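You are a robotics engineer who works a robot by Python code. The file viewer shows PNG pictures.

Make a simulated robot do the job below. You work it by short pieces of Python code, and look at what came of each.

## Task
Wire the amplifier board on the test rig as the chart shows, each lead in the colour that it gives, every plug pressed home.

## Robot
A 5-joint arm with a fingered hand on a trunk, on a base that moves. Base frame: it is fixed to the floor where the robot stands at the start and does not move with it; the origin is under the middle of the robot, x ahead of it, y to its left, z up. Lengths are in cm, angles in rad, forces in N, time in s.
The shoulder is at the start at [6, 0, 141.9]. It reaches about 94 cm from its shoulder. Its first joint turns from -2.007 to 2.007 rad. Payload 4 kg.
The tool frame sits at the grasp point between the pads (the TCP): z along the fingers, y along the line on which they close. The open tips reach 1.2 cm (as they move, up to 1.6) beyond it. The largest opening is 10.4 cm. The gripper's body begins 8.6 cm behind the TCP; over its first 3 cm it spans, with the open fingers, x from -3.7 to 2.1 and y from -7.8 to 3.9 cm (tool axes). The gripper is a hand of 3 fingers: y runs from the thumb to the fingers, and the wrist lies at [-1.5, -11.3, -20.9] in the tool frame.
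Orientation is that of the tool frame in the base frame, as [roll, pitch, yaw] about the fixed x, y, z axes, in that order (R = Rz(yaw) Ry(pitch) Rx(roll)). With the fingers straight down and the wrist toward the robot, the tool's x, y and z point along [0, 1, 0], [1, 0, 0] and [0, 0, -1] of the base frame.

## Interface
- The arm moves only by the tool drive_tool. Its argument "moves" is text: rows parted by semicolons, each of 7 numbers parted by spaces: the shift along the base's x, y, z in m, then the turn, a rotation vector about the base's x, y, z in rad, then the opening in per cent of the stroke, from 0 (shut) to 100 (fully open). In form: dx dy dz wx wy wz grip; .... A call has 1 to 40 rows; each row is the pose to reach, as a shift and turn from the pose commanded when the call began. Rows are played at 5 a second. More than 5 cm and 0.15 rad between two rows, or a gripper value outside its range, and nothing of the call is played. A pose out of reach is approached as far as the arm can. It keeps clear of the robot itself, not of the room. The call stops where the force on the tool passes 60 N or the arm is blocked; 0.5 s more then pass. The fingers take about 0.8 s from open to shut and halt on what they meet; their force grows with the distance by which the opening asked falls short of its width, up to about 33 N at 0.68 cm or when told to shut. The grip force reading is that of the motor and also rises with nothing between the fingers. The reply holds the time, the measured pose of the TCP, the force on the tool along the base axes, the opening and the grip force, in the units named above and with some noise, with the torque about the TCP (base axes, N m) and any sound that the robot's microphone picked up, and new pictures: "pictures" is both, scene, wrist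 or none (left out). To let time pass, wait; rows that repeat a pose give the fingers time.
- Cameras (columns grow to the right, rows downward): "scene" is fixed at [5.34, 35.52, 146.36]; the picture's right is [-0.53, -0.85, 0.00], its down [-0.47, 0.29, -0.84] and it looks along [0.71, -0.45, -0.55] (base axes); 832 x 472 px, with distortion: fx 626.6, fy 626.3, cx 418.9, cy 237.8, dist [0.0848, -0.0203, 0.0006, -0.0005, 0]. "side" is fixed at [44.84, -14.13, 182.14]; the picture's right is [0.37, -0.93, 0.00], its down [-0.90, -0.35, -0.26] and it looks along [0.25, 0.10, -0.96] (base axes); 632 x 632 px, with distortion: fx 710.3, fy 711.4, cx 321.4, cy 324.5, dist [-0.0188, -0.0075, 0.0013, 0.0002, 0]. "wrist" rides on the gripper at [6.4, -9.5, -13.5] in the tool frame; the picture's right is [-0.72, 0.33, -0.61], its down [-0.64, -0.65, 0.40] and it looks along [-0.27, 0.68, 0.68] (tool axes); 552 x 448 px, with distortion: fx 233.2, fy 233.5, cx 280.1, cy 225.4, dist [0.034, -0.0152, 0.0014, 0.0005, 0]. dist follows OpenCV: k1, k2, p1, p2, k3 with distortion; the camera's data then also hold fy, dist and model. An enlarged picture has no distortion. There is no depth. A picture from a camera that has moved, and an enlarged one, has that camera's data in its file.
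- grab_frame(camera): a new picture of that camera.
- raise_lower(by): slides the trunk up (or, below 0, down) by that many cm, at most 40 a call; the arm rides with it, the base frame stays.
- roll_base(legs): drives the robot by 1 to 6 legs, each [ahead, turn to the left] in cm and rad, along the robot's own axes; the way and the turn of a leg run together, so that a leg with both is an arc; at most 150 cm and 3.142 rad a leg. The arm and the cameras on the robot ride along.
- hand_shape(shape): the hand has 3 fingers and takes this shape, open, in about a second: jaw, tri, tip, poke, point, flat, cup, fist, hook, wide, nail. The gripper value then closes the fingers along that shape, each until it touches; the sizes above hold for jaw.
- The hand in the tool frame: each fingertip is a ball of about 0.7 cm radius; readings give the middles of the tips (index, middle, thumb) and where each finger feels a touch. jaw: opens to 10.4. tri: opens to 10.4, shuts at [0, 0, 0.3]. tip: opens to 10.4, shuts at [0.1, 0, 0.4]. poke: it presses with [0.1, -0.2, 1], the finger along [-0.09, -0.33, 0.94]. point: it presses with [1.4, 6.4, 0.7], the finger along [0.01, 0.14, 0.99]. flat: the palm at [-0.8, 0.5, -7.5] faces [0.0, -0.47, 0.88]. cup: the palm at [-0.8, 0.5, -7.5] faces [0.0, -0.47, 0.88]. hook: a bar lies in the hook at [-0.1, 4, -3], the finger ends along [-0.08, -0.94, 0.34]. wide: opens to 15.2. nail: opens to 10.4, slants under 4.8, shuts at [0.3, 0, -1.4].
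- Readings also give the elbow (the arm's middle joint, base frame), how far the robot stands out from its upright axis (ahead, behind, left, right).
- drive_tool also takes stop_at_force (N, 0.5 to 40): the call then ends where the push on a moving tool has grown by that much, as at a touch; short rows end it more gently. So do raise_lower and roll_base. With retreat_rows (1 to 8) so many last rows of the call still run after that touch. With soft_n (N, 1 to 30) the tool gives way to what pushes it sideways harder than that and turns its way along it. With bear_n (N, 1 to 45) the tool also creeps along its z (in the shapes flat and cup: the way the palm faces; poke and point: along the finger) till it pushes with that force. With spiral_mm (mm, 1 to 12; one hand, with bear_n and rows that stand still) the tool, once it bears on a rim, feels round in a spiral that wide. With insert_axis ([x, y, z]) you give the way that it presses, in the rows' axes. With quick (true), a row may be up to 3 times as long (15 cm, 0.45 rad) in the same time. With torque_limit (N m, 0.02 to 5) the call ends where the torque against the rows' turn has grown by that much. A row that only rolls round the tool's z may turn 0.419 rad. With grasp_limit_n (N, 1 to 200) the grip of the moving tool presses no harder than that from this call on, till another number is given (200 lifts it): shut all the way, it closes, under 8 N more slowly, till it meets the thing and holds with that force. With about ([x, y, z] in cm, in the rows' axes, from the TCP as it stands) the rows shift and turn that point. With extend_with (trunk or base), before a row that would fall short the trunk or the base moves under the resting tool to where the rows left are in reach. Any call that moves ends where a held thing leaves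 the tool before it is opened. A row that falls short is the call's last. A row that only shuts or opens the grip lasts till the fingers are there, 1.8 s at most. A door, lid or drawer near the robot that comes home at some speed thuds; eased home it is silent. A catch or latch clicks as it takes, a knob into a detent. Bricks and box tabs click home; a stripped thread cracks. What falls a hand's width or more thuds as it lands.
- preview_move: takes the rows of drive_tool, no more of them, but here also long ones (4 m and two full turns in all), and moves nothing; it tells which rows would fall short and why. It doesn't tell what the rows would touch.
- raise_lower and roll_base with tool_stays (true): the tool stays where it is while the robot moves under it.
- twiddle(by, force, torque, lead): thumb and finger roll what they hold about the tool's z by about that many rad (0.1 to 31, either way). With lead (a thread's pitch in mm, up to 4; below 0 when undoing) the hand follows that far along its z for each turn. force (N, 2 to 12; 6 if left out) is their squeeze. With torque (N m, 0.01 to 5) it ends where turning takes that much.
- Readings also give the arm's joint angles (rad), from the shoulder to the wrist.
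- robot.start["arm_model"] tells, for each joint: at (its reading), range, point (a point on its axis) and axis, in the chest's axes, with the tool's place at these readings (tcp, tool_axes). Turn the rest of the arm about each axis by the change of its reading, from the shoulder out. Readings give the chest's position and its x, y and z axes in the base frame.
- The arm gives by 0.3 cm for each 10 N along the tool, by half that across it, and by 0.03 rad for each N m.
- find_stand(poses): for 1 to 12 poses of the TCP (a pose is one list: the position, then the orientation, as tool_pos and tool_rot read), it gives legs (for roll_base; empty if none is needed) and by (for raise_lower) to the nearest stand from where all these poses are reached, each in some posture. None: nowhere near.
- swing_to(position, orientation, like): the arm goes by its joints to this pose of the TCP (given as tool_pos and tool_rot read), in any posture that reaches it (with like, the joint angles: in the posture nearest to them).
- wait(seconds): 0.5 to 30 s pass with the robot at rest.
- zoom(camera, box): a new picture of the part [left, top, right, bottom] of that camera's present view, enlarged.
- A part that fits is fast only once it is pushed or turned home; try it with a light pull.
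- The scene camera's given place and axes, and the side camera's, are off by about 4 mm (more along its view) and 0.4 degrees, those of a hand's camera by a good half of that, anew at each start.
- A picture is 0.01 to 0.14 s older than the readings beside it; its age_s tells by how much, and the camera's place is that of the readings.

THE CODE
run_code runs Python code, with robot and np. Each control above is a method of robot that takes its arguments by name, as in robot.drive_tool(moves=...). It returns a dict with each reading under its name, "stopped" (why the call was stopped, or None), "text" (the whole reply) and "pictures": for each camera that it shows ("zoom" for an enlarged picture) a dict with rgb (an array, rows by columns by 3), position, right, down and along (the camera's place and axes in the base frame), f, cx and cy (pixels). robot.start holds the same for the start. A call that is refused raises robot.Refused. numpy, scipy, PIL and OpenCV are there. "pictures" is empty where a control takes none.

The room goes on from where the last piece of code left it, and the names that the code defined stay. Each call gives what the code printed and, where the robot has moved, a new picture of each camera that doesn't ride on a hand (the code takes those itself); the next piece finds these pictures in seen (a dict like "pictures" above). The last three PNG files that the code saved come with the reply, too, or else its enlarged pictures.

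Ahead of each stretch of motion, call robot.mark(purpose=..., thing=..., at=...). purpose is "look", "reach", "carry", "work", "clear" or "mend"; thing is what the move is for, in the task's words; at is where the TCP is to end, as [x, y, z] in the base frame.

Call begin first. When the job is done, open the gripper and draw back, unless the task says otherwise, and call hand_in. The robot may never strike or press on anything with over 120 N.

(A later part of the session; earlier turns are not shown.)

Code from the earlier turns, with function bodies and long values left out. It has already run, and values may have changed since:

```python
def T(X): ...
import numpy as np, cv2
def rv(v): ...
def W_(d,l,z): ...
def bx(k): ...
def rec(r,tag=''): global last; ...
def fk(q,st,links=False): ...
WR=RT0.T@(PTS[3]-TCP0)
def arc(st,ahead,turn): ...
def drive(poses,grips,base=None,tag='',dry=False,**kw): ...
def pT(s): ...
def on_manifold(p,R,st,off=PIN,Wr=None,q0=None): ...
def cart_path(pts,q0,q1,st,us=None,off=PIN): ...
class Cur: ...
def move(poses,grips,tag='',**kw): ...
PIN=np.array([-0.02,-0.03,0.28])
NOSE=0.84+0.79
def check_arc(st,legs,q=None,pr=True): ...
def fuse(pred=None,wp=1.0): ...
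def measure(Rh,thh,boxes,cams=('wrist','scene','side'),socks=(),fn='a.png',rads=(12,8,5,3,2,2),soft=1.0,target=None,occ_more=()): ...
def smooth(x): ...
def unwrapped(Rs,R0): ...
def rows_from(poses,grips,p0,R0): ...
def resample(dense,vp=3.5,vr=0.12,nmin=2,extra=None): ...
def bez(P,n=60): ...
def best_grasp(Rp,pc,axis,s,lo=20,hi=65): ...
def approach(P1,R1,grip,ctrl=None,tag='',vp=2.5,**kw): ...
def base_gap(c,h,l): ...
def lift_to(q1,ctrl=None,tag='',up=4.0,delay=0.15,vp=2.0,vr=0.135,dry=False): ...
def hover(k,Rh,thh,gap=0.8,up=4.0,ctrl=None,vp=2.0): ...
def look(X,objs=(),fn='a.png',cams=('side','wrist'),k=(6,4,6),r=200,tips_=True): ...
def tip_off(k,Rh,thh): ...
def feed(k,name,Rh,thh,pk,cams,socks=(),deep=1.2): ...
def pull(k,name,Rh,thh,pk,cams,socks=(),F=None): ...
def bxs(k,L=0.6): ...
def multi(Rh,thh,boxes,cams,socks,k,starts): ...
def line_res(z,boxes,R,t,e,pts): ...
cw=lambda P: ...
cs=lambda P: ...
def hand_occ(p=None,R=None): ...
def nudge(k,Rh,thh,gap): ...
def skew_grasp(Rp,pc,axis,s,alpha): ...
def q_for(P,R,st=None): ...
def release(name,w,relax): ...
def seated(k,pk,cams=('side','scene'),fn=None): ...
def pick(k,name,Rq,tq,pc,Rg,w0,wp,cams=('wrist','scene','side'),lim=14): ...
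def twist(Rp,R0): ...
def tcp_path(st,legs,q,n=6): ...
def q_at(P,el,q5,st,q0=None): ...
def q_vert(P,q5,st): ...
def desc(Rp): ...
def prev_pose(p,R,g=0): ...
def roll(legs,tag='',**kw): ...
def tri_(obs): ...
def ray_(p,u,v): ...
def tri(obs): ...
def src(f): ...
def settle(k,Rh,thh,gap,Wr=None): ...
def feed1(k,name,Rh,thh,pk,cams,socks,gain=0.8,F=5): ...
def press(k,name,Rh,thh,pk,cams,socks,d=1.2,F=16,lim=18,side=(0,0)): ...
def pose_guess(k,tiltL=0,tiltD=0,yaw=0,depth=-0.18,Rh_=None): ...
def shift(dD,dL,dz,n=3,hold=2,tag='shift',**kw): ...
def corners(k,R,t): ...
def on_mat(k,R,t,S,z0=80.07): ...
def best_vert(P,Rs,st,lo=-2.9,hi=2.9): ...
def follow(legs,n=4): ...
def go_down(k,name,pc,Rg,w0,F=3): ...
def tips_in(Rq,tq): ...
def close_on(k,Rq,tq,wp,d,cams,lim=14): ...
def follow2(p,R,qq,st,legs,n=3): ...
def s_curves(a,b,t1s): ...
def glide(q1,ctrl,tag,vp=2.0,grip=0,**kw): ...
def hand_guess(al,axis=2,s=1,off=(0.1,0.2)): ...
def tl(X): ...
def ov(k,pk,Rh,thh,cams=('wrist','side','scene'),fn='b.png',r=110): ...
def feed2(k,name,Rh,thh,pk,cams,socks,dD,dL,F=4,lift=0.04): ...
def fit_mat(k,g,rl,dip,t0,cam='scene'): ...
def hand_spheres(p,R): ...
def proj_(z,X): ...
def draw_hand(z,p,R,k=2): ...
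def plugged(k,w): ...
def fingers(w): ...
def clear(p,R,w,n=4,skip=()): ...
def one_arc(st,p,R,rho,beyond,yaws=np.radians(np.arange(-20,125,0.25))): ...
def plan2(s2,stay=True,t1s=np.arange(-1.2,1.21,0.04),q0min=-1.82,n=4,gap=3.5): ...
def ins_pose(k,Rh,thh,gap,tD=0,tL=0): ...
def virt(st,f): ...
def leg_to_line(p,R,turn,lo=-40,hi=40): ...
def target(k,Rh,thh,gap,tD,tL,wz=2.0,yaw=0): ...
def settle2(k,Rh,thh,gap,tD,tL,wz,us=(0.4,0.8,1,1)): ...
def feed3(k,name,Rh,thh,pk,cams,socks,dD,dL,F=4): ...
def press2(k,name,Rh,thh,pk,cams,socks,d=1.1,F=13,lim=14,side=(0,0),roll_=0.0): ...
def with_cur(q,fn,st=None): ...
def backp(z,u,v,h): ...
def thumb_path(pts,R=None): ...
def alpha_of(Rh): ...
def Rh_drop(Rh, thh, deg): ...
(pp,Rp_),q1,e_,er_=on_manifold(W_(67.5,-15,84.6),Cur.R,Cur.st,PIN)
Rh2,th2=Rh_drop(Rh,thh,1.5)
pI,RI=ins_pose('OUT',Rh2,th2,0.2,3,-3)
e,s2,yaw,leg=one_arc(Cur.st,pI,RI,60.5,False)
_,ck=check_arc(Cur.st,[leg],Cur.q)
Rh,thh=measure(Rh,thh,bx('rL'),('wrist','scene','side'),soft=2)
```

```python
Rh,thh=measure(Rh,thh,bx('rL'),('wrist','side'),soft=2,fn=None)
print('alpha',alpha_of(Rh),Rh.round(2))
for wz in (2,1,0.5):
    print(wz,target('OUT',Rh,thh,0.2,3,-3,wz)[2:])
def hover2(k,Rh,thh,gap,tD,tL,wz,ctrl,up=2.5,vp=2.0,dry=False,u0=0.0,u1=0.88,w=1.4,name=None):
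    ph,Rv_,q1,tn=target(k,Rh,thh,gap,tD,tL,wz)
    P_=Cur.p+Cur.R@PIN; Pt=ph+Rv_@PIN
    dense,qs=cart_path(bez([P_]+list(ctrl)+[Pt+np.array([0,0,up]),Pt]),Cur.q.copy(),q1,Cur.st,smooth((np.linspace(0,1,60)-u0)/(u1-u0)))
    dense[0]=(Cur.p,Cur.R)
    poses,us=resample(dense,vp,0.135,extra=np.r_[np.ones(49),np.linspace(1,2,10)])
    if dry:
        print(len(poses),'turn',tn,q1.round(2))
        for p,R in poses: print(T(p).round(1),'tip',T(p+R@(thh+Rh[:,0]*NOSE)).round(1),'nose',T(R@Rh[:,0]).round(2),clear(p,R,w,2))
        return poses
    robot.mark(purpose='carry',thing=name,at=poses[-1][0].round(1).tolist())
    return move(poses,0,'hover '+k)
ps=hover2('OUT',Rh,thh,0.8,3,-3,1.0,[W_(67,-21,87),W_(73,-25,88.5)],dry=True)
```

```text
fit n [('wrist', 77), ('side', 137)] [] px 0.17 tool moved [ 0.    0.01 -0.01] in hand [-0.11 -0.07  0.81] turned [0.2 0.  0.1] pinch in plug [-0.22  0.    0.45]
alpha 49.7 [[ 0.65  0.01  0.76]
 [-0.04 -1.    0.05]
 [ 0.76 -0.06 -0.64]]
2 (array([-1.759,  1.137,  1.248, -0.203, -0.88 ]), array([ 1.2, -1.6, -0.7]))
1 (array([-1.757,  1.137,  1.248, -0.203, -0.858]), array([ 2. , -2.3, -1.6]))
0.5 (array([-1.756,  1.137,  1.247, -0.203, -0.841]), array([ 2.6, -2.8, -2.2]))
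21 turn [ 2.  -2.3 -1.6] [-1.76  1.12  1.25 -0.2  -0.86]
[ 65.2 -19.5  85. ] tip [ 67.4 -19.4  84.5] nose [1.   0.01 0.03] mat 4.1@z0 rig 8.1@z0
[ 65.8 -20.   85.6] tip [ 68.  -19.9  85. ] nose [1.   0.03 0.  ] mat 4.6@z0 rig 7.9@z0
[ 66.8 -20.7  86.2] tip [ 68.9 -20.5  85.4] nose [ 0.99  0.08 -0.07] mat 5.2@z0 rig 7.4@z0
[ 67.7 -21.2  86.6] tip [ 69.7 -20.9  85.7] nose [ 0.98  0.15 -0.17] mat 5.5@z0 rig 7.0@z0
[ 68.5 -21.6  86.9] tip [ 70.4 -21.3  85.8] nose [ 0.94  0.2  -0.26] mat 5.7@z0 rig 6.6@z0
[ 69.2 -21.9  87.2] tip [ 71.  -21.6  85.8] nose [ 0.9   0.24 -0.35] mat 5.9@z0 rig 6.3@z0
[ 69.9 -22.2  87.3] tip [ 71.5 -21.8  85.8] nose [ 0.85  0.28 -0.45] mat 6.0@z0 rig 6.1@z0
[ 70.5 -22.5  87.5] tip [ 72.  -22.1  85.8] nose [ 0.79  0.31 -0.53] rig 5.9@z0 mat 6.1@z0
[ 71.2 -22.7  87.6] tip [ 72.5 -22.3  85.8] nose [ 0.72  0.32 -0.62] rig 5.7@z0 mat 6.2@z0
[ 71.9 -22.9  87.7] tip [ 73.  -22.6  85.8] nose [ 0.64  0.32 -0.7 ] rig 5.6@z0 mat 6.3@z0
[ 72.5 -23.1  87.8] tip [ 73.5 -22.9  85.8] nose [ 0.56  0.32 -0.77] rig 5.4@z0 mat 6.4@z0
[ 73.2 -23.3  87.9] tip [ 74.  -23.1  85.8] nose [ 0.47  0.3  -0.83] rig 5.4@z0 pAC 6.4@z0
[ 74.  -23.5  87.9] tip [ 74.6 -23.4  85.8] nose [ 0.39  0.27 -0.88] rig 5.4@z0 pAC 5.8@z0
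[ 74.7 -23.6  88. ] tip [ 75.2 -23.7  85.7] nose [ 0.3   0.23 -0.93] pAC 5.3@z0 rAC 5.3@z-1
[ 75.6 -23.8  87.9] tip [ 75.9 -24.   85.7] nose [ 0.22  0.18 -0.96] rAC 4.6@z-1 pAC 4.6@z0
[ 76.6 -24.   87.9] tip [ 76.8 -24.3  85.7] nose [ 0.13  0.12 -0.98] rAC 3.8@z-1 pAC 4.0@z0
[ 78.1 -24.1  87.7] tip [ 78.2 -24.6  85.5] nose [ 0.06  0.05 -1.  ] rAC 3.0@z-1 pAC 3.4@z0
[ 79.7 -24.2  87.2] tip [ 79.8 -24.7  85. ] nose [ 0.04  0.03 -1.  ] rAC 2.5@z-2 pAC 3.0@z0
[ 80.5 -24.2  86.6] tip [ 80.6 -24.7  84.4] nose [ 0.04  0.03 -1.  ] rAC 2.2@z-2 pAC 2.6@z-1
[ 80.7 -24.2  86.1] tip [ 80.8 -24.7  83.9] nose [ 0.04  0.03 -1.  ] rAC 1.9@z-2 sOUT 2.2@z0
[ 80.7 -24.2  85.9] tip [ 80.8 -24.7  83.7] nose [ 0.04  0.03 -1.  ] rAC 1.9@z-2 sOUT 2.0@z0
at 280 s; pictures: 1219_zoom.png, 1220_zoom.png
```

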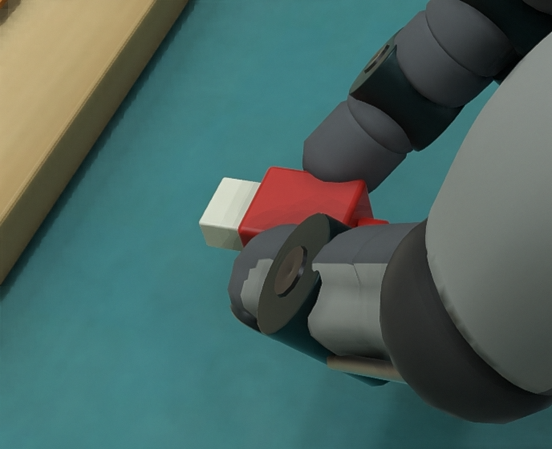

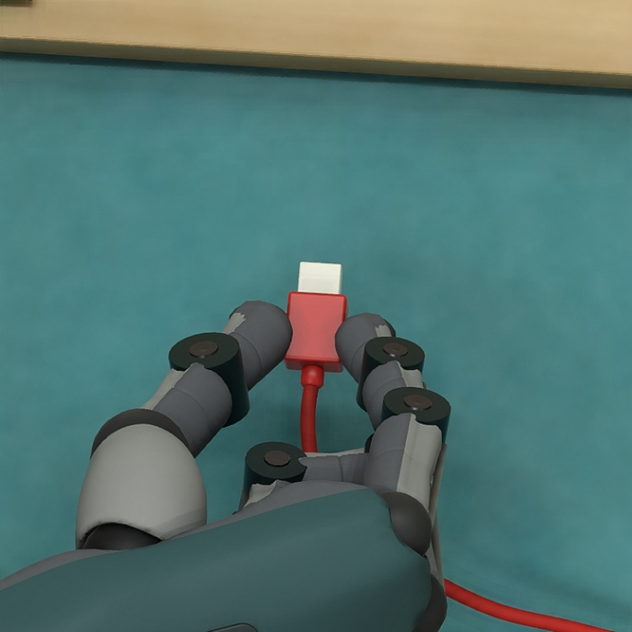

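```python
r=hover2('OUT',Rh,thh,0.7,3,-3,1.0,[W_(67,-21,86.2),W_(73,-25,87.5)],up=1.8,name='red lead')
fuse()
Rh,thh=measure(Rh,thh,bx('rL'),('wrist','side'),socks=('OUT','TONEa'),soft=2,target='OUT')
print('alpha',alpha_of(Rh))
for wz in (2,1,0.5):
    print(wz,target('OUT',Rh,thh,0.2,3,-3,wz)[2:])
ov('OUT','rL',Rh,thh)
```

```text
t 284.4 stopped None TCP(D,L,z) [ 80.9  -24.21  85.64] F [-1.2  0.2  0.1] tq [0.01, 0.01, 0.02] w 0.94 gf 5.6 q [-1.758  1.127  1.251 -0.201 -0.859] stand [ 24.34  26.73 113.72] -137.02
    fingertips: [[0.08, 1.11, 0.42], [-0.76, -0.29, -5.91], [0.1, -1.3, 0.28]]
    touch: [[0.1, 0.59, 0.46], -, [0.15, -0.7, 0.3]]
    joints allow a turn about the tool's z of: [0.0, 0.0]
    off aim [ 0.11  0.03 -0.1 ] [-0.12 -0.04  0.04]
   fit n [('wrist', 79), ('side', 88)] ['OUT', 'TONEa'] px 0.27 tool moved [-0.08  0.01  0.03] in hand [-0.06 -0.1   0.81] turned [-2.   1.7  2.4] pinch in plug [-0.24 -0.03  0.42]
   tip minus socket (D,L,z) [0.14 0.13 0.55] turn off (about D,L,z) deg [ 3.7 -5.4 -2. ]
alpha 47.9
2 (array([-1.759,  1.137,  1.228, -0.161, -0.912]), array([ 2.6, -2.7, -0.1]))
1 (array([-1.759,  1.137,  1.228, -0.161, -0.907]), array([ 2.8, -2.8, -0.3]))
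0.5 (array([-1.758,  1.137,  1.228, -0.16 , -0.904]), array([ 2.9, -3. , -0.5]))
at 285 s; pictures: scene, side, a.png, b.png
```

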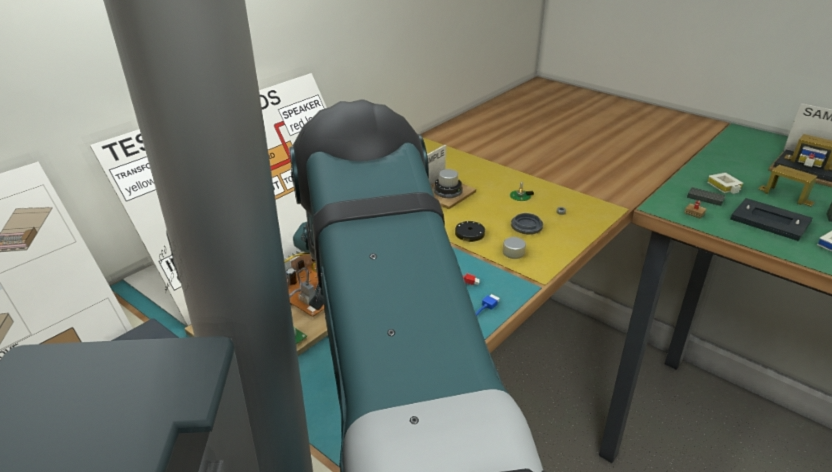

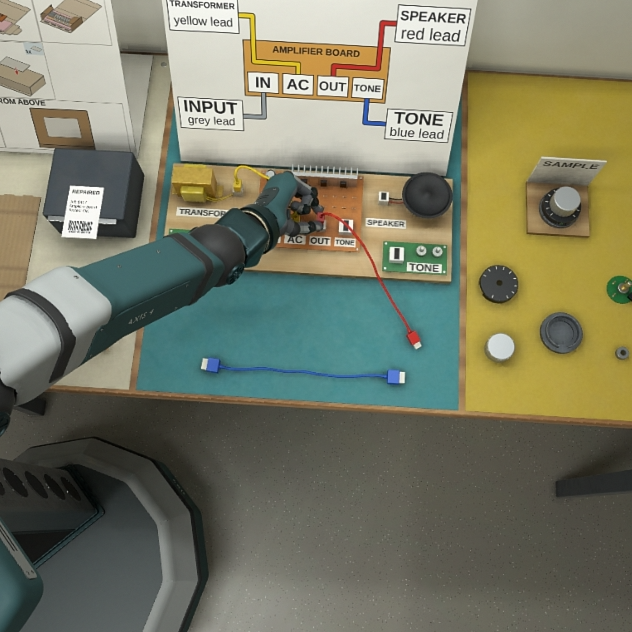

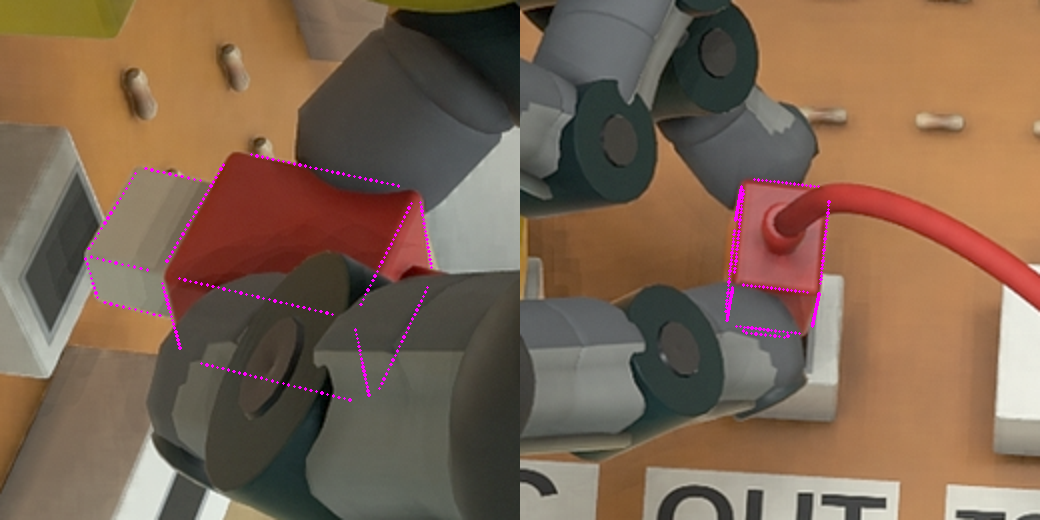

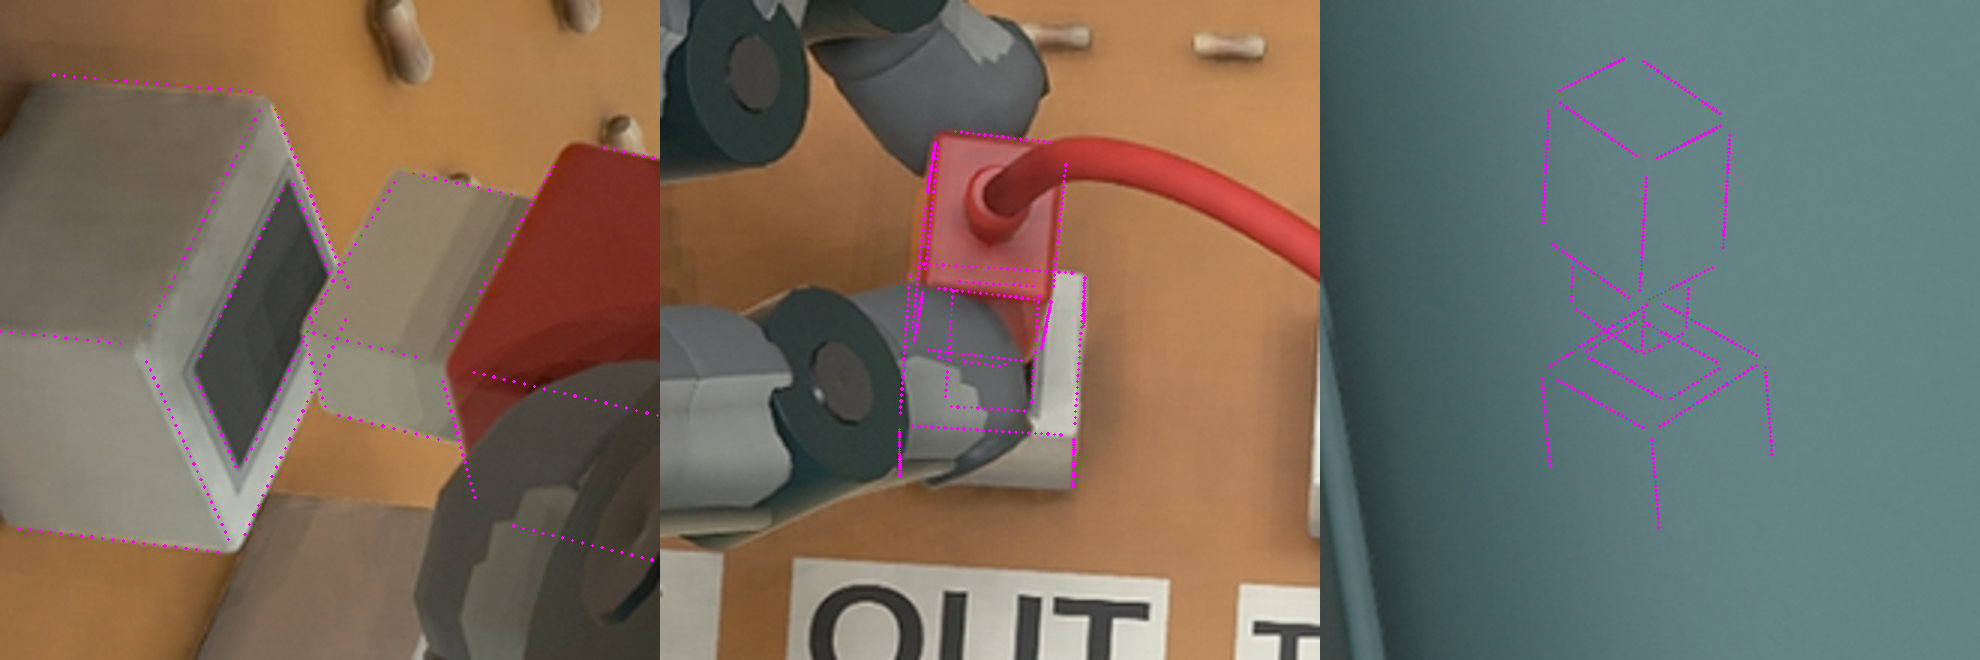

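```python
robot.mark(purpose='carry',thing='red lead',at=target('OUT',Rh,thh,0.2,3,-3,1.0)[0].round(1).tolist())
r=settle2('OUT',Rh,thh,0.2,3,-3,1.0)
Rh,thh=measure(Rh,thh,bx('rL'),('wrist','side'),socks=('OUT','TONEa'),soft=1,target='OUT',fn=None)
ov('OUT','rL',Rh,thh,cams=('wrist','side'))
```

```text
aim turn [ 2.8 -2.8 -0.3]
t 285.7 stopped None TCP(D,L,z) [ 80.83 -24.09  85.41] F [0.1 0.8 0.4] tq [0.03, 0.0, 0.0] w 0.95 gf 6.5 q [-1.758  1.134  1.232 -0.162 -0.902] stand [ 24.38  26.92 113.79] -137.0
    fingertips: [[0.08, 1.11, 0.42], [-0.76, -0.29, -5.91], [0.1, -1.3, 0.28]]
    touch: [[0.14, 0.69, 0.41], -, [0.06, -0.69, 0.28]]
    joints allow a turn about the tool's z of: [0.0, 0.0]
   fit n [('wrist', 77), ('side', 92)] ['OUT', 'TONEa'] px 0.19 tool moved [-0.09  0.01  0.05] in hand [-0.07 -0.06  0.8 ] turned [ 2.1  3.1 -1.7] pinch in plug [-0.2   0.02  0.43]
   tip minus socket (D,L,z) [-0.12  0.19  0.27] turn off (about D,L,z) deg [ 5.9 -0.1 -0.4]
at 286 s; pictures: scene, side, b.png
```

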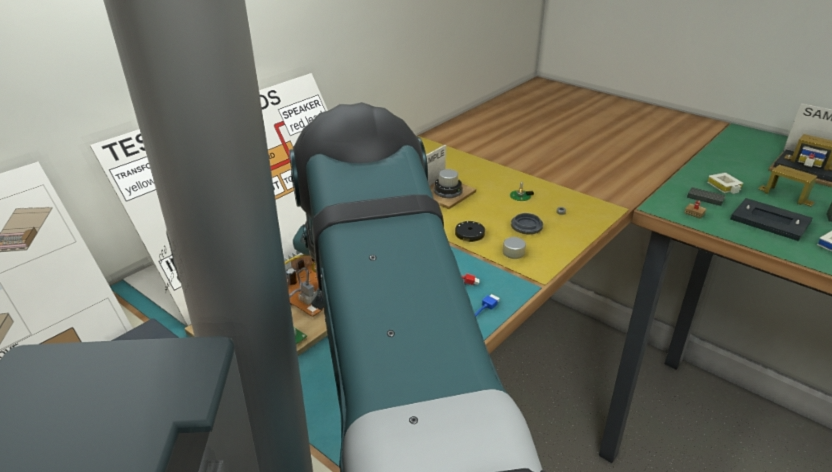

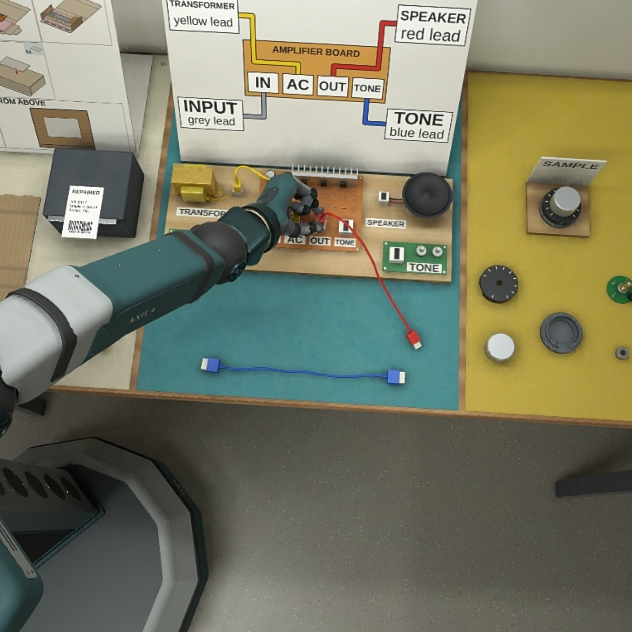

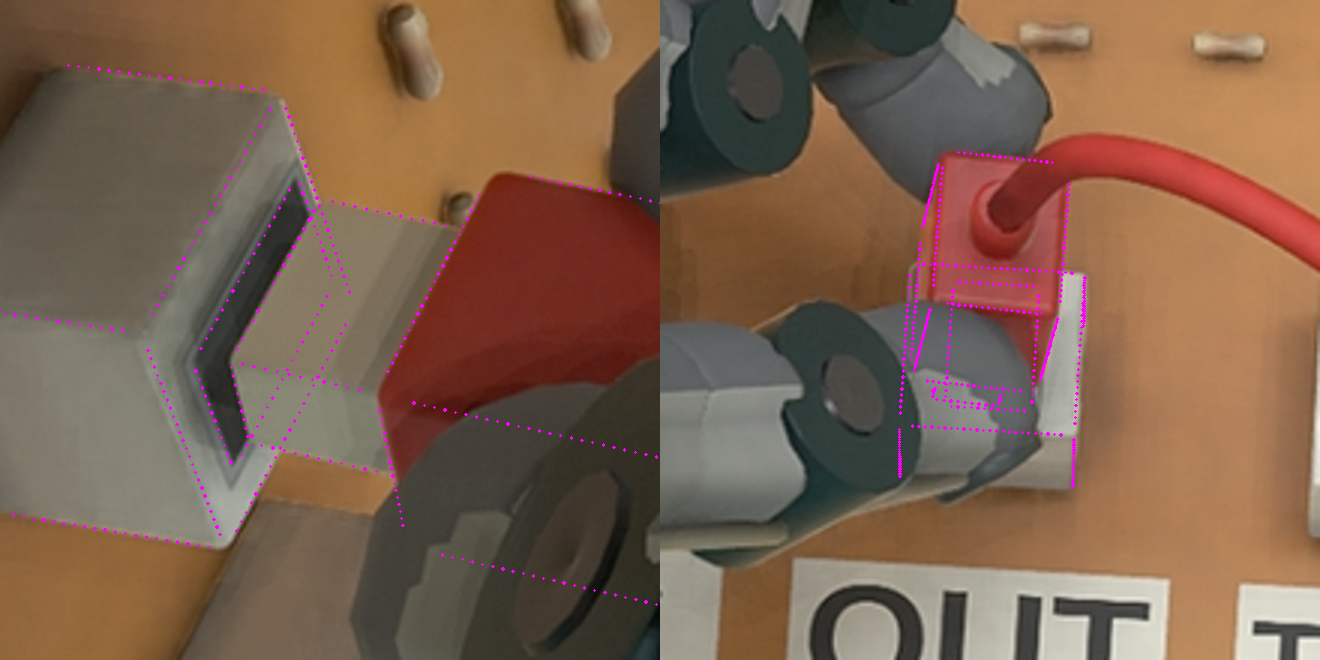

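```python
def multi(k,pk,Rh,thh,cams,socks,n=3,soft=1.5):
    import io,contextlib
    out=[]
    for i in range(n):
        b=io.StringIO()
        with contextlib.redirect_stdout(b):
            Rh,thh=measure(Rh,thh,bx(pk),cams,socks=socks,soft=soft,target=k,fn=None,rads=(6,4,3,2,2))
        print(b.getvalue().strip().split('\n')[-1].strip(),'alpha',alpha_of(Rh))
    return Rh,thh
Rh,thh=multi('OUT','rL',Rh,thh,('wrist','side'),('OUT','TONEa'),4)
ov('OUT','rL',Rh,thh,cams=('wrist','side'))
print(bx('rL'),bx('OUT'))
```

```text
tip minus socket (D,L,z) [-0.12  0.19  0.27] turn off (about D,L,z) deg [ 5.9  0.2 -0.5] alpha 44.8
tip minus socket (D,L,z) [-0.12  0.19  0.27] turn off (about D,L,z) deg [ 5.9  0.2 -0.5] alpha 44.8
tip minus socket (D,L,z) [-0.12  0.19  0.27] turn off (about D,L,z) deg [ 5.9  0.2 -0.5] alpha 44.8
tip minus socket (D,L,z) [-0.12  0.19  0.27] turn off (about D,L,z) deg [ 5.9  0.2 -0.5] alpha 44.8
[(array([0., 0., 0.]), array([0.841, 0.691, 0.539]), 0.08, 'body'), (array([1.235, 0.   , 0.   ]), array([0.394, 0.488, 0.278]), 0.0, 'nose')] [(array([ 0. ,  0. , -0.6]), array([0.735, 0.735, 0.6  ]), 0.0, 'nobot'), (array([0.   , 0.   , 0.064]), array([0.566, 0.363, 0.   ]), 0.0, 'top')]
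at 286 s; pictures: b.png
```

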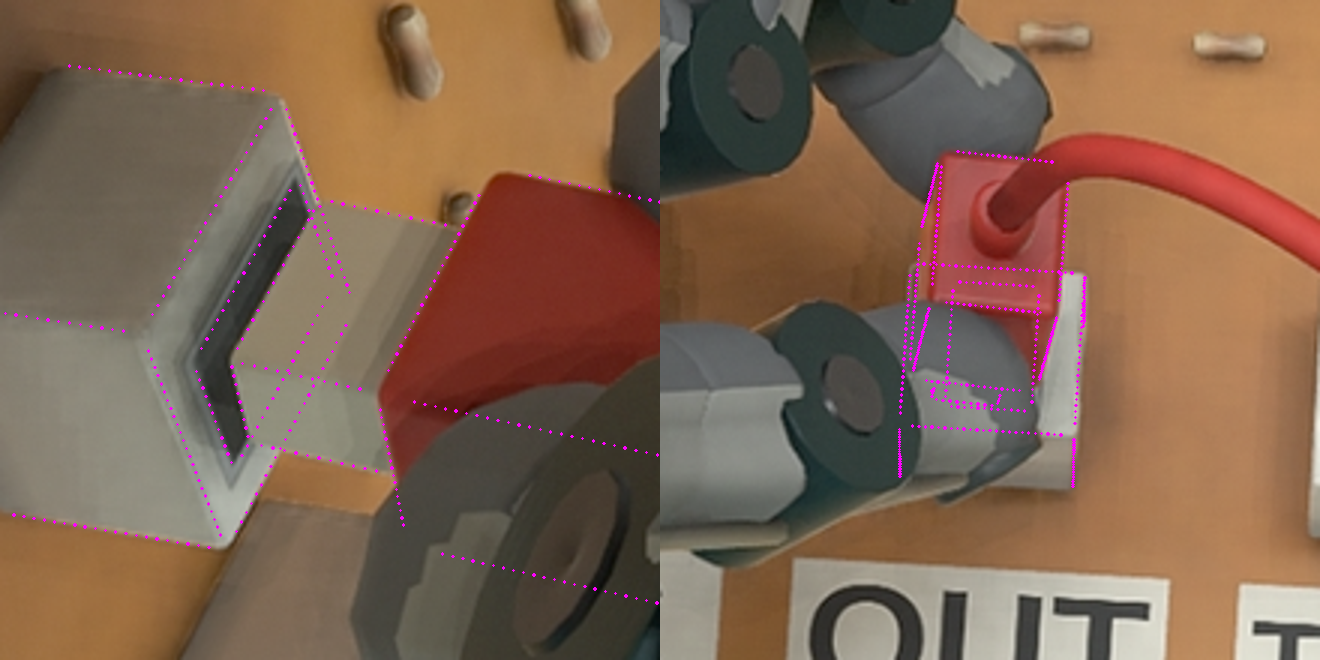

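```python
for wz in (2,1,0.5):
    print(wz,target('OUT',Rh,thh,0.2,3,-3,wz)[2:])
r=settle2('OUT',Rh,thh,0.2,2.5,-3,1.0)
Rh,thh=measure(Rh,thh,bx('rL'),('wrist','side'),socks=('OUT','TONEa'),soft=1.5,target='OUT',fn=None)
Rh,thh=multi('OUT','rL',Rh,thh,('wrist','side'),('OUT','TONEa'),1)
ov('OUT','rL',Rh,thh,cams=('wrist','side'))
```

```text
2 (array([-1.758,  1.136,  1.28 , -0.285, -0.914]), array([ 3., -3.,  0.]))
1 (array([-1.758,  1.136,  1.28 , -0.285, -0.914]), array([ 3., -3.,  0.]))
0.5 (array([-1.758,  1.136,  1.28 , -0.285, -0.914]), array([ 3., -3.,  0.]))
   aim turn [ 2.6 -3.1  0.2]
t 287.0 stopped None TCP(D,L,z) [ 80.77 -24.25  85.24] F [ 0.1 -0.8  1. ] tq [0.01, -0.01, 0.0] w 0.95 gf 6.5 q [-1.758  1.14   1.283 -0.297 -0.922] stand [ 24.37  26.81 113.94] -137.0
    fingertips: [[0.08, 1.11, 0.42], [-0.76, -0.29, -5.91], [0.1, -1.3, 0.28]]
    touch: [[0.04, 0.77, 0.45], -, [0.15, -0.7, 0.26]]
    joints allow a turn about the tool's z of: [0.0, 0.0]
   fit n [('wrist', 77), ('side', 94)] ['OUT', 'TONEa'] px 0.22 tool moved [-0.08  0.06  0.03] in hand [-0.07 -0.06  0.81] turned [0.  0.3 0. ] pinch in plug [-0.2   0.02  0.44]
   tip minus socket (D,L,z) [-0.02 -0.04  0.15] turn off (about D,L,z) deg [ 2.8 -2.9  0.2]
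tip minus socket (D,L,z) [-0.02 -0.04  0.15] turn off (about D,L,z) deg [ 2.8 -3.   0.1] alpha 44.6
at 287 s; pictures: scene, side, b.png
```

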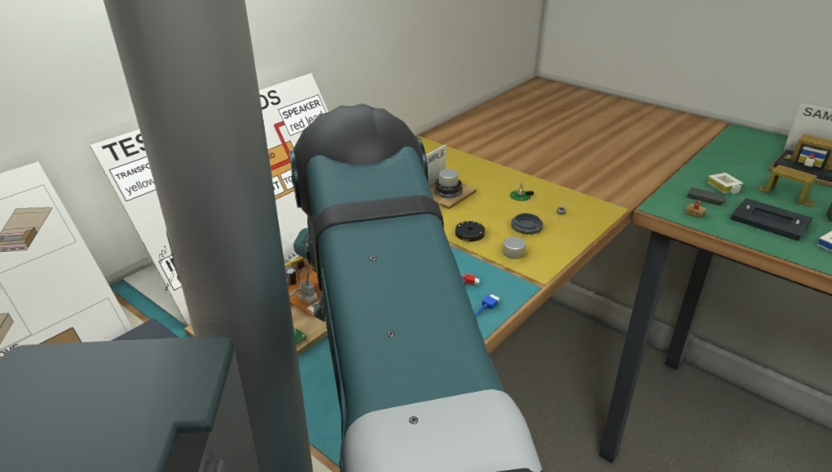

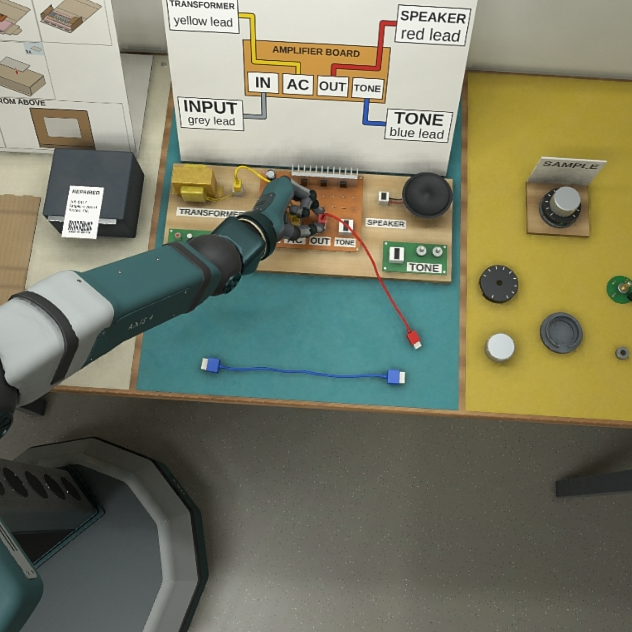

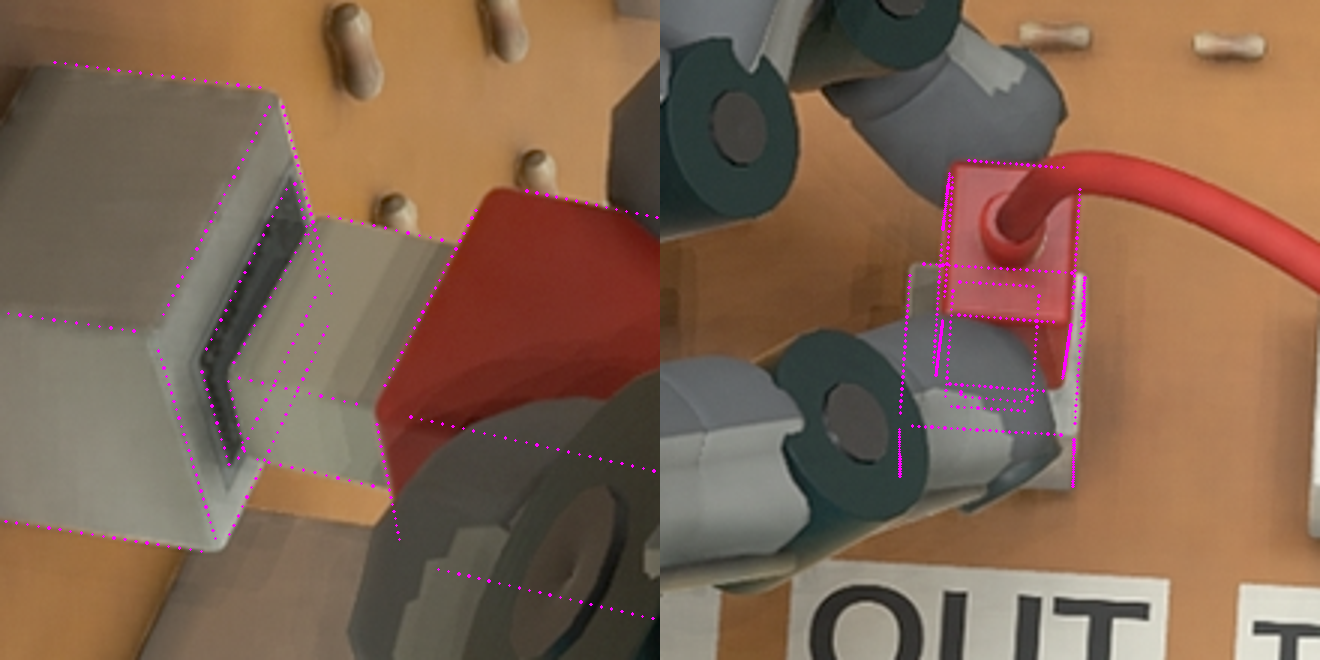

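```python
Rh,thh=feed3('OUT','red lead',Rh,thh,'rL',('wrist','side'),('OUT','TONEa'),0.02,0.03,F=4)
ov('OUT','rL',Rh,thh,cams=('wrist','side'))
```

```text
t 289.4 stopped stopped in row 7: the force on the tool changed by as much as was asked; the commanded pose now lies on the row's line, as far along as the tool got TCP(D,L,z) [ 80.73 -24.21  84.85] F [-1.2  0.1  2. ] tq [-0.01, -0.02, -0.03] w 0.88 gf 12.0 q [-1.758  1.147  1.279 -0.3   -0.922] stand [ 24.33  26.86 113.86] -137.0
    fingertips: [[0.08, 1.11, 0.42], [-0.76, -0.29, -5.91], [-0.04, -1.2, 0.24]]
    touch: [[0.21, 0.68, 0.39], -, [-0.03, -0.71, 0.23]]
    joints allow a turn about the tool's z of: [0.0, 0.0]
    stopped in row 7: the force on the tool changed by as much as was asked; the commanded pose now lies on the row's line, as far along as the tool got
   fit n [('wrist', 41), ('side', 87)] ['OUT', 'TONEa'] px 0.19 tool moved [-0.05  0.07  0.05] in hand [-0.13 -0.02  0.81] turned [-0.4 -0.2 -3.3] pinch in plug [-0.23  0.01  0.44]
   tip minus socket (D,L,z) [-0.    0.01 -0.13] turn off (about D,L,z) deg [ 2.3 -1.1  2.8]
at 289 s; pictures: scene, side, a.png, b.png
```

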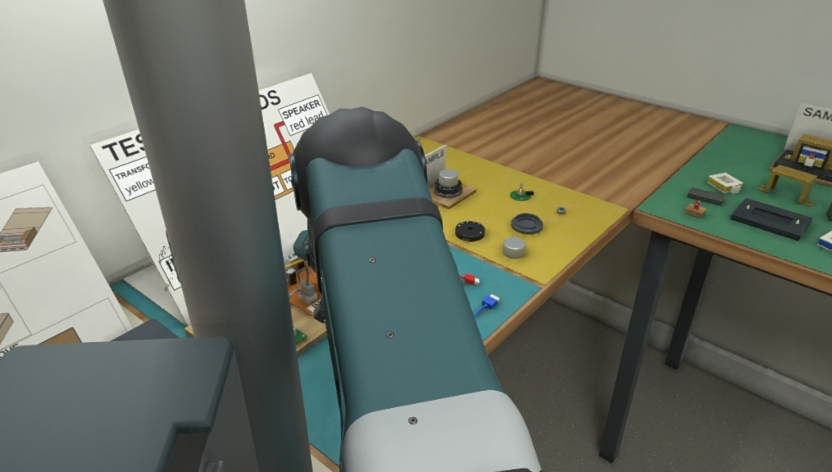

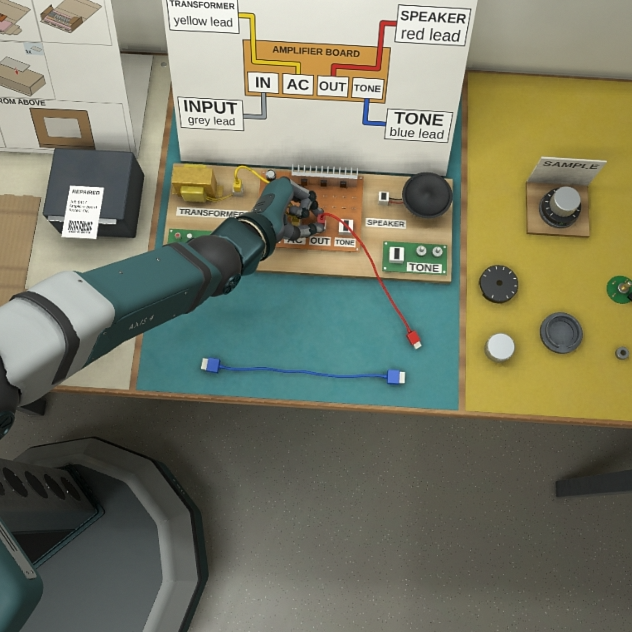

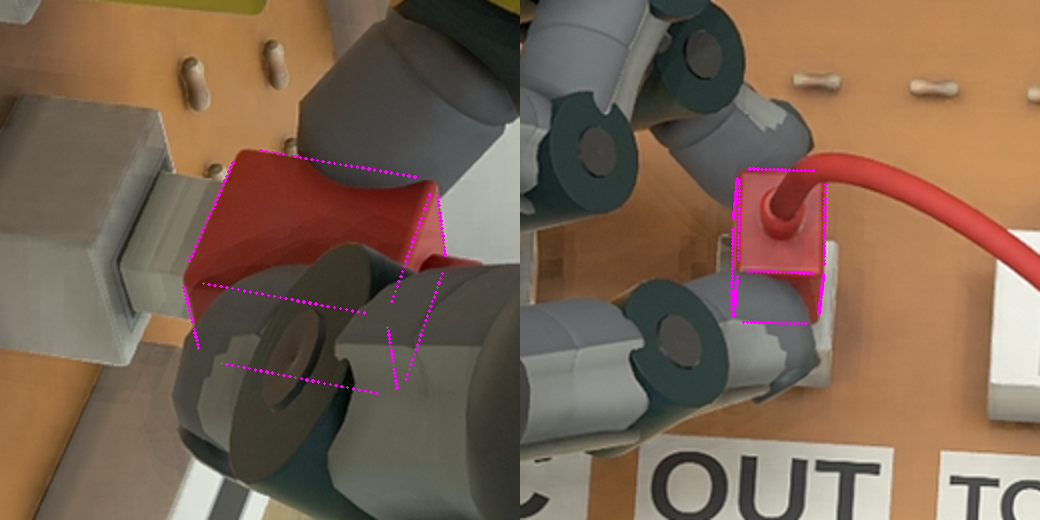

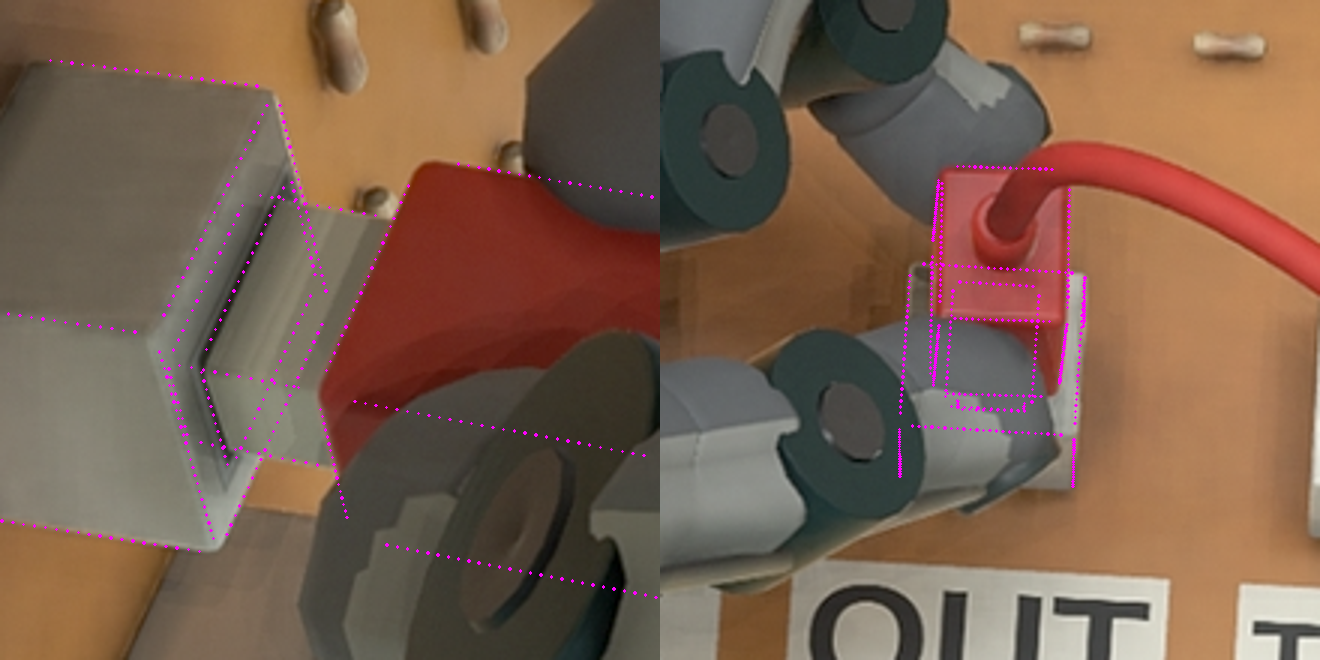

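```python
Rh,thh=press2('OUT','red lead',Rh,thh,'rL',('wrist','side'),('OUT','TONEa'),d=1.1,F=13,lim=14,side=(-0.05,0),roll_=3)
ov('OUT','rL',Rh,thh,cams=('wrist','side'))
```

```text
t 291.2 stopped None TCP(D,L,z) [ 80.77 -24.23  84.5 ] F [ 1.6  2.2 11.9] tq [-0.01, -0.07, -0.04] w 0.93 gf 14.3 q [-1.756  1.161  1.271 -0.311 -0.871] stand [ 24.25  26.74 114.11] -136.91
    mean force: [0.45, 2.5, 11.61]
    fingertips: [[0.15, 1.28, 0.5], [-0.76, -0.29, -5.91], [-0.26, -0.98, 0.22]]
    touch: [[0.14, 0.92, 0.39], -, [-0.12, -0.53, 0.21]]
    joints allow a turn about the tool's z of: [0.0, 0.0]
   fit n [('wrist', 45), ('side', 82)] ['OUT', 'TONEa'] px 0.18 tool moved [-0.11  0.06  0.  ] in hand [-0.26  0.19  0.64] turned [ 5.4 -0.5 -5.5] pinch in plug [-0.06  0.    0.35]
   tip minus socket (D,L,z) [-0.03  0.02 -0.32] turn off (about D,L,z) deg [1.6 6.7 3.1]
at 291 s; pictures: scene, side, a.png, b.png
```

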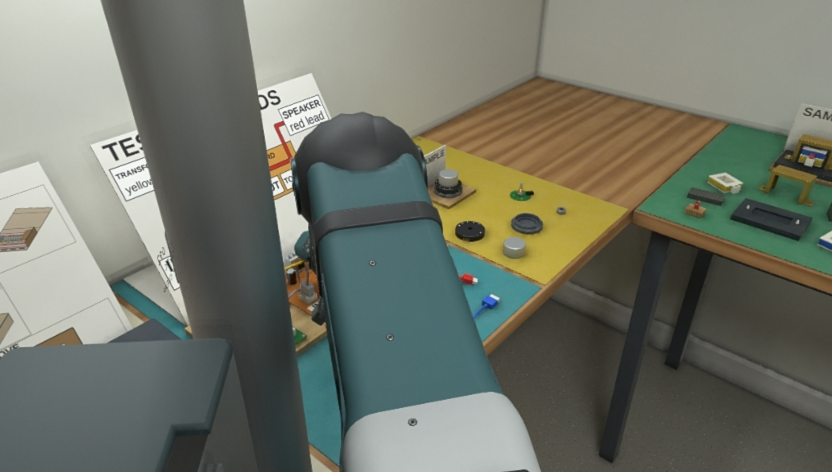

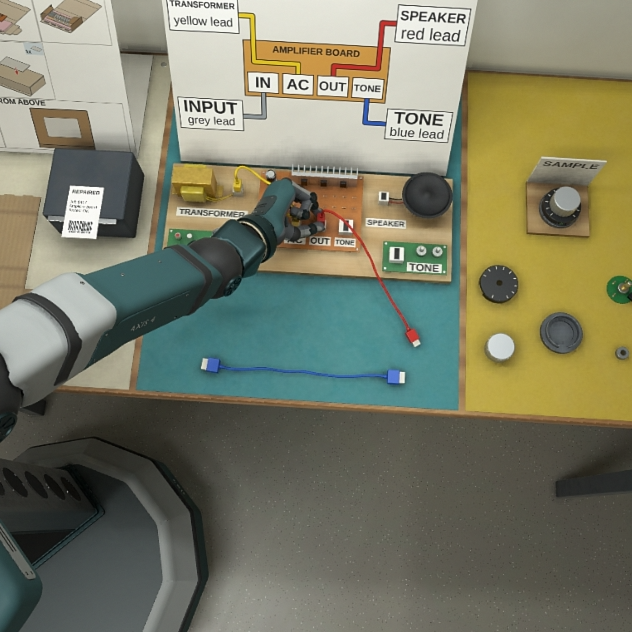

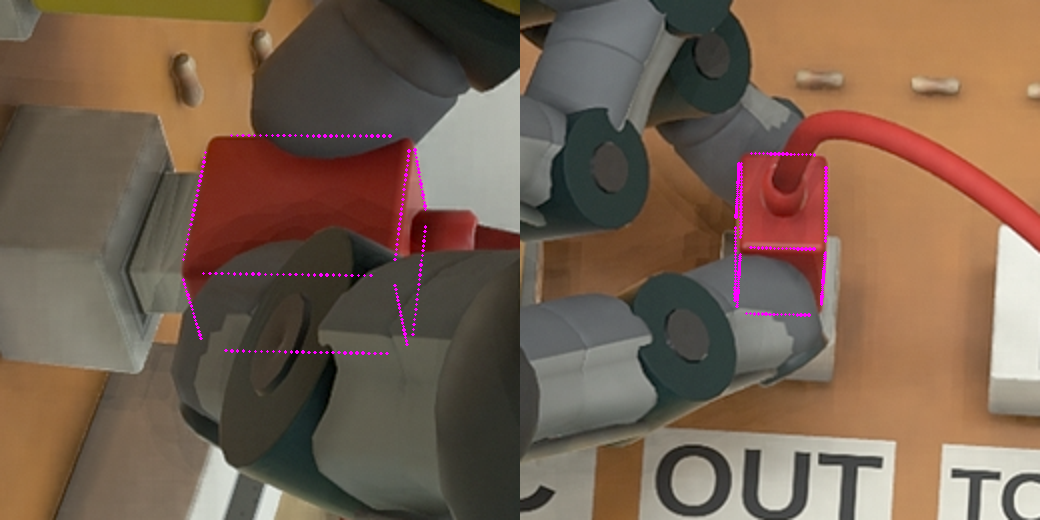

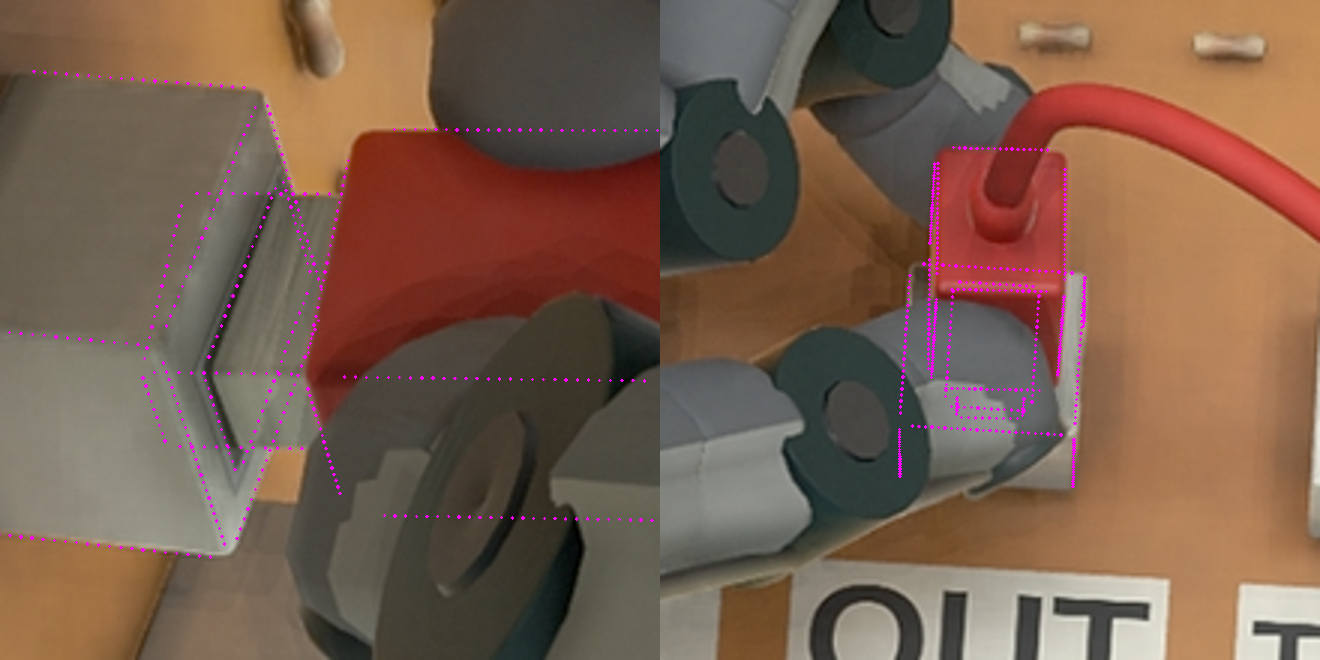

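```python
b=(Cur.p.copy(),Cur.R.copy())
robot.mark(purpose='work',thing='red lead',at=(Cur.p+np.array([0,0,0.3])).round(1).tolist())
r=drive([(b[0]+W_(0,0,x),b[1]) for x in (0.35,0.7,0.85,0.85)],0,b,'ease OUT')
fuse()
Rh,thh=measure(Rh,thh,bx('rL')[:1],('wrist','side'),socks=('OUT','TONEa'),soft=2,target='OUT')
Rh,thh=multi('OUT','rL',Rh,thh,('wrist','side'),('OUT','TONEa'),1)
ov('OUT','rL',Rh,thh,cams=('wrist','side'))
```

```text
t 292.1 stopped None TCP(D,L,z) [ 80.63 -24.36  84.74] F [1.8 1.  1.8] tq [0.0, -0.04, 0.0] w 0.93 gf 13.9 q [-1.756  1.15   1.276 -0.302 -0.871] stand [ 24.29  26.79 113.89] -137.09
    fingertips: [[0.15, 1.28, 0.5], [-0.76, -0.29, -5.91], [-0.05, -1.03, 0.17]]
    touch: [[0.26, 0.89, 0.37], -, [-0.04, -0.47, 0.26]]
    joints allow a turn about the tool's z of: [0.0, 0.0]
   fit n [('wrist', 42), ('side', 90)] ['OUT', 'TONEa'] px 0.18 tool moved [-0.06  0.11 -0.04] in hand [-0.13  0.16  0.75] turned [-2.5 -0.6  1.9] pinch in plug [-0.17  0.01  0.41]
   tip minus socket (D,L,z) [-0.02  0.01 -0.32] turn off (about D,L,z) deg [1.3 3.9 3.2]
tip minus socket (D,L,z) [-0.03  0.02 -0.32] turn off (about D,L,z) deg [1.3 4.2 2.9] alpha 47.7
at 292 s; pictures: scene, side, a.png, b.png
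```

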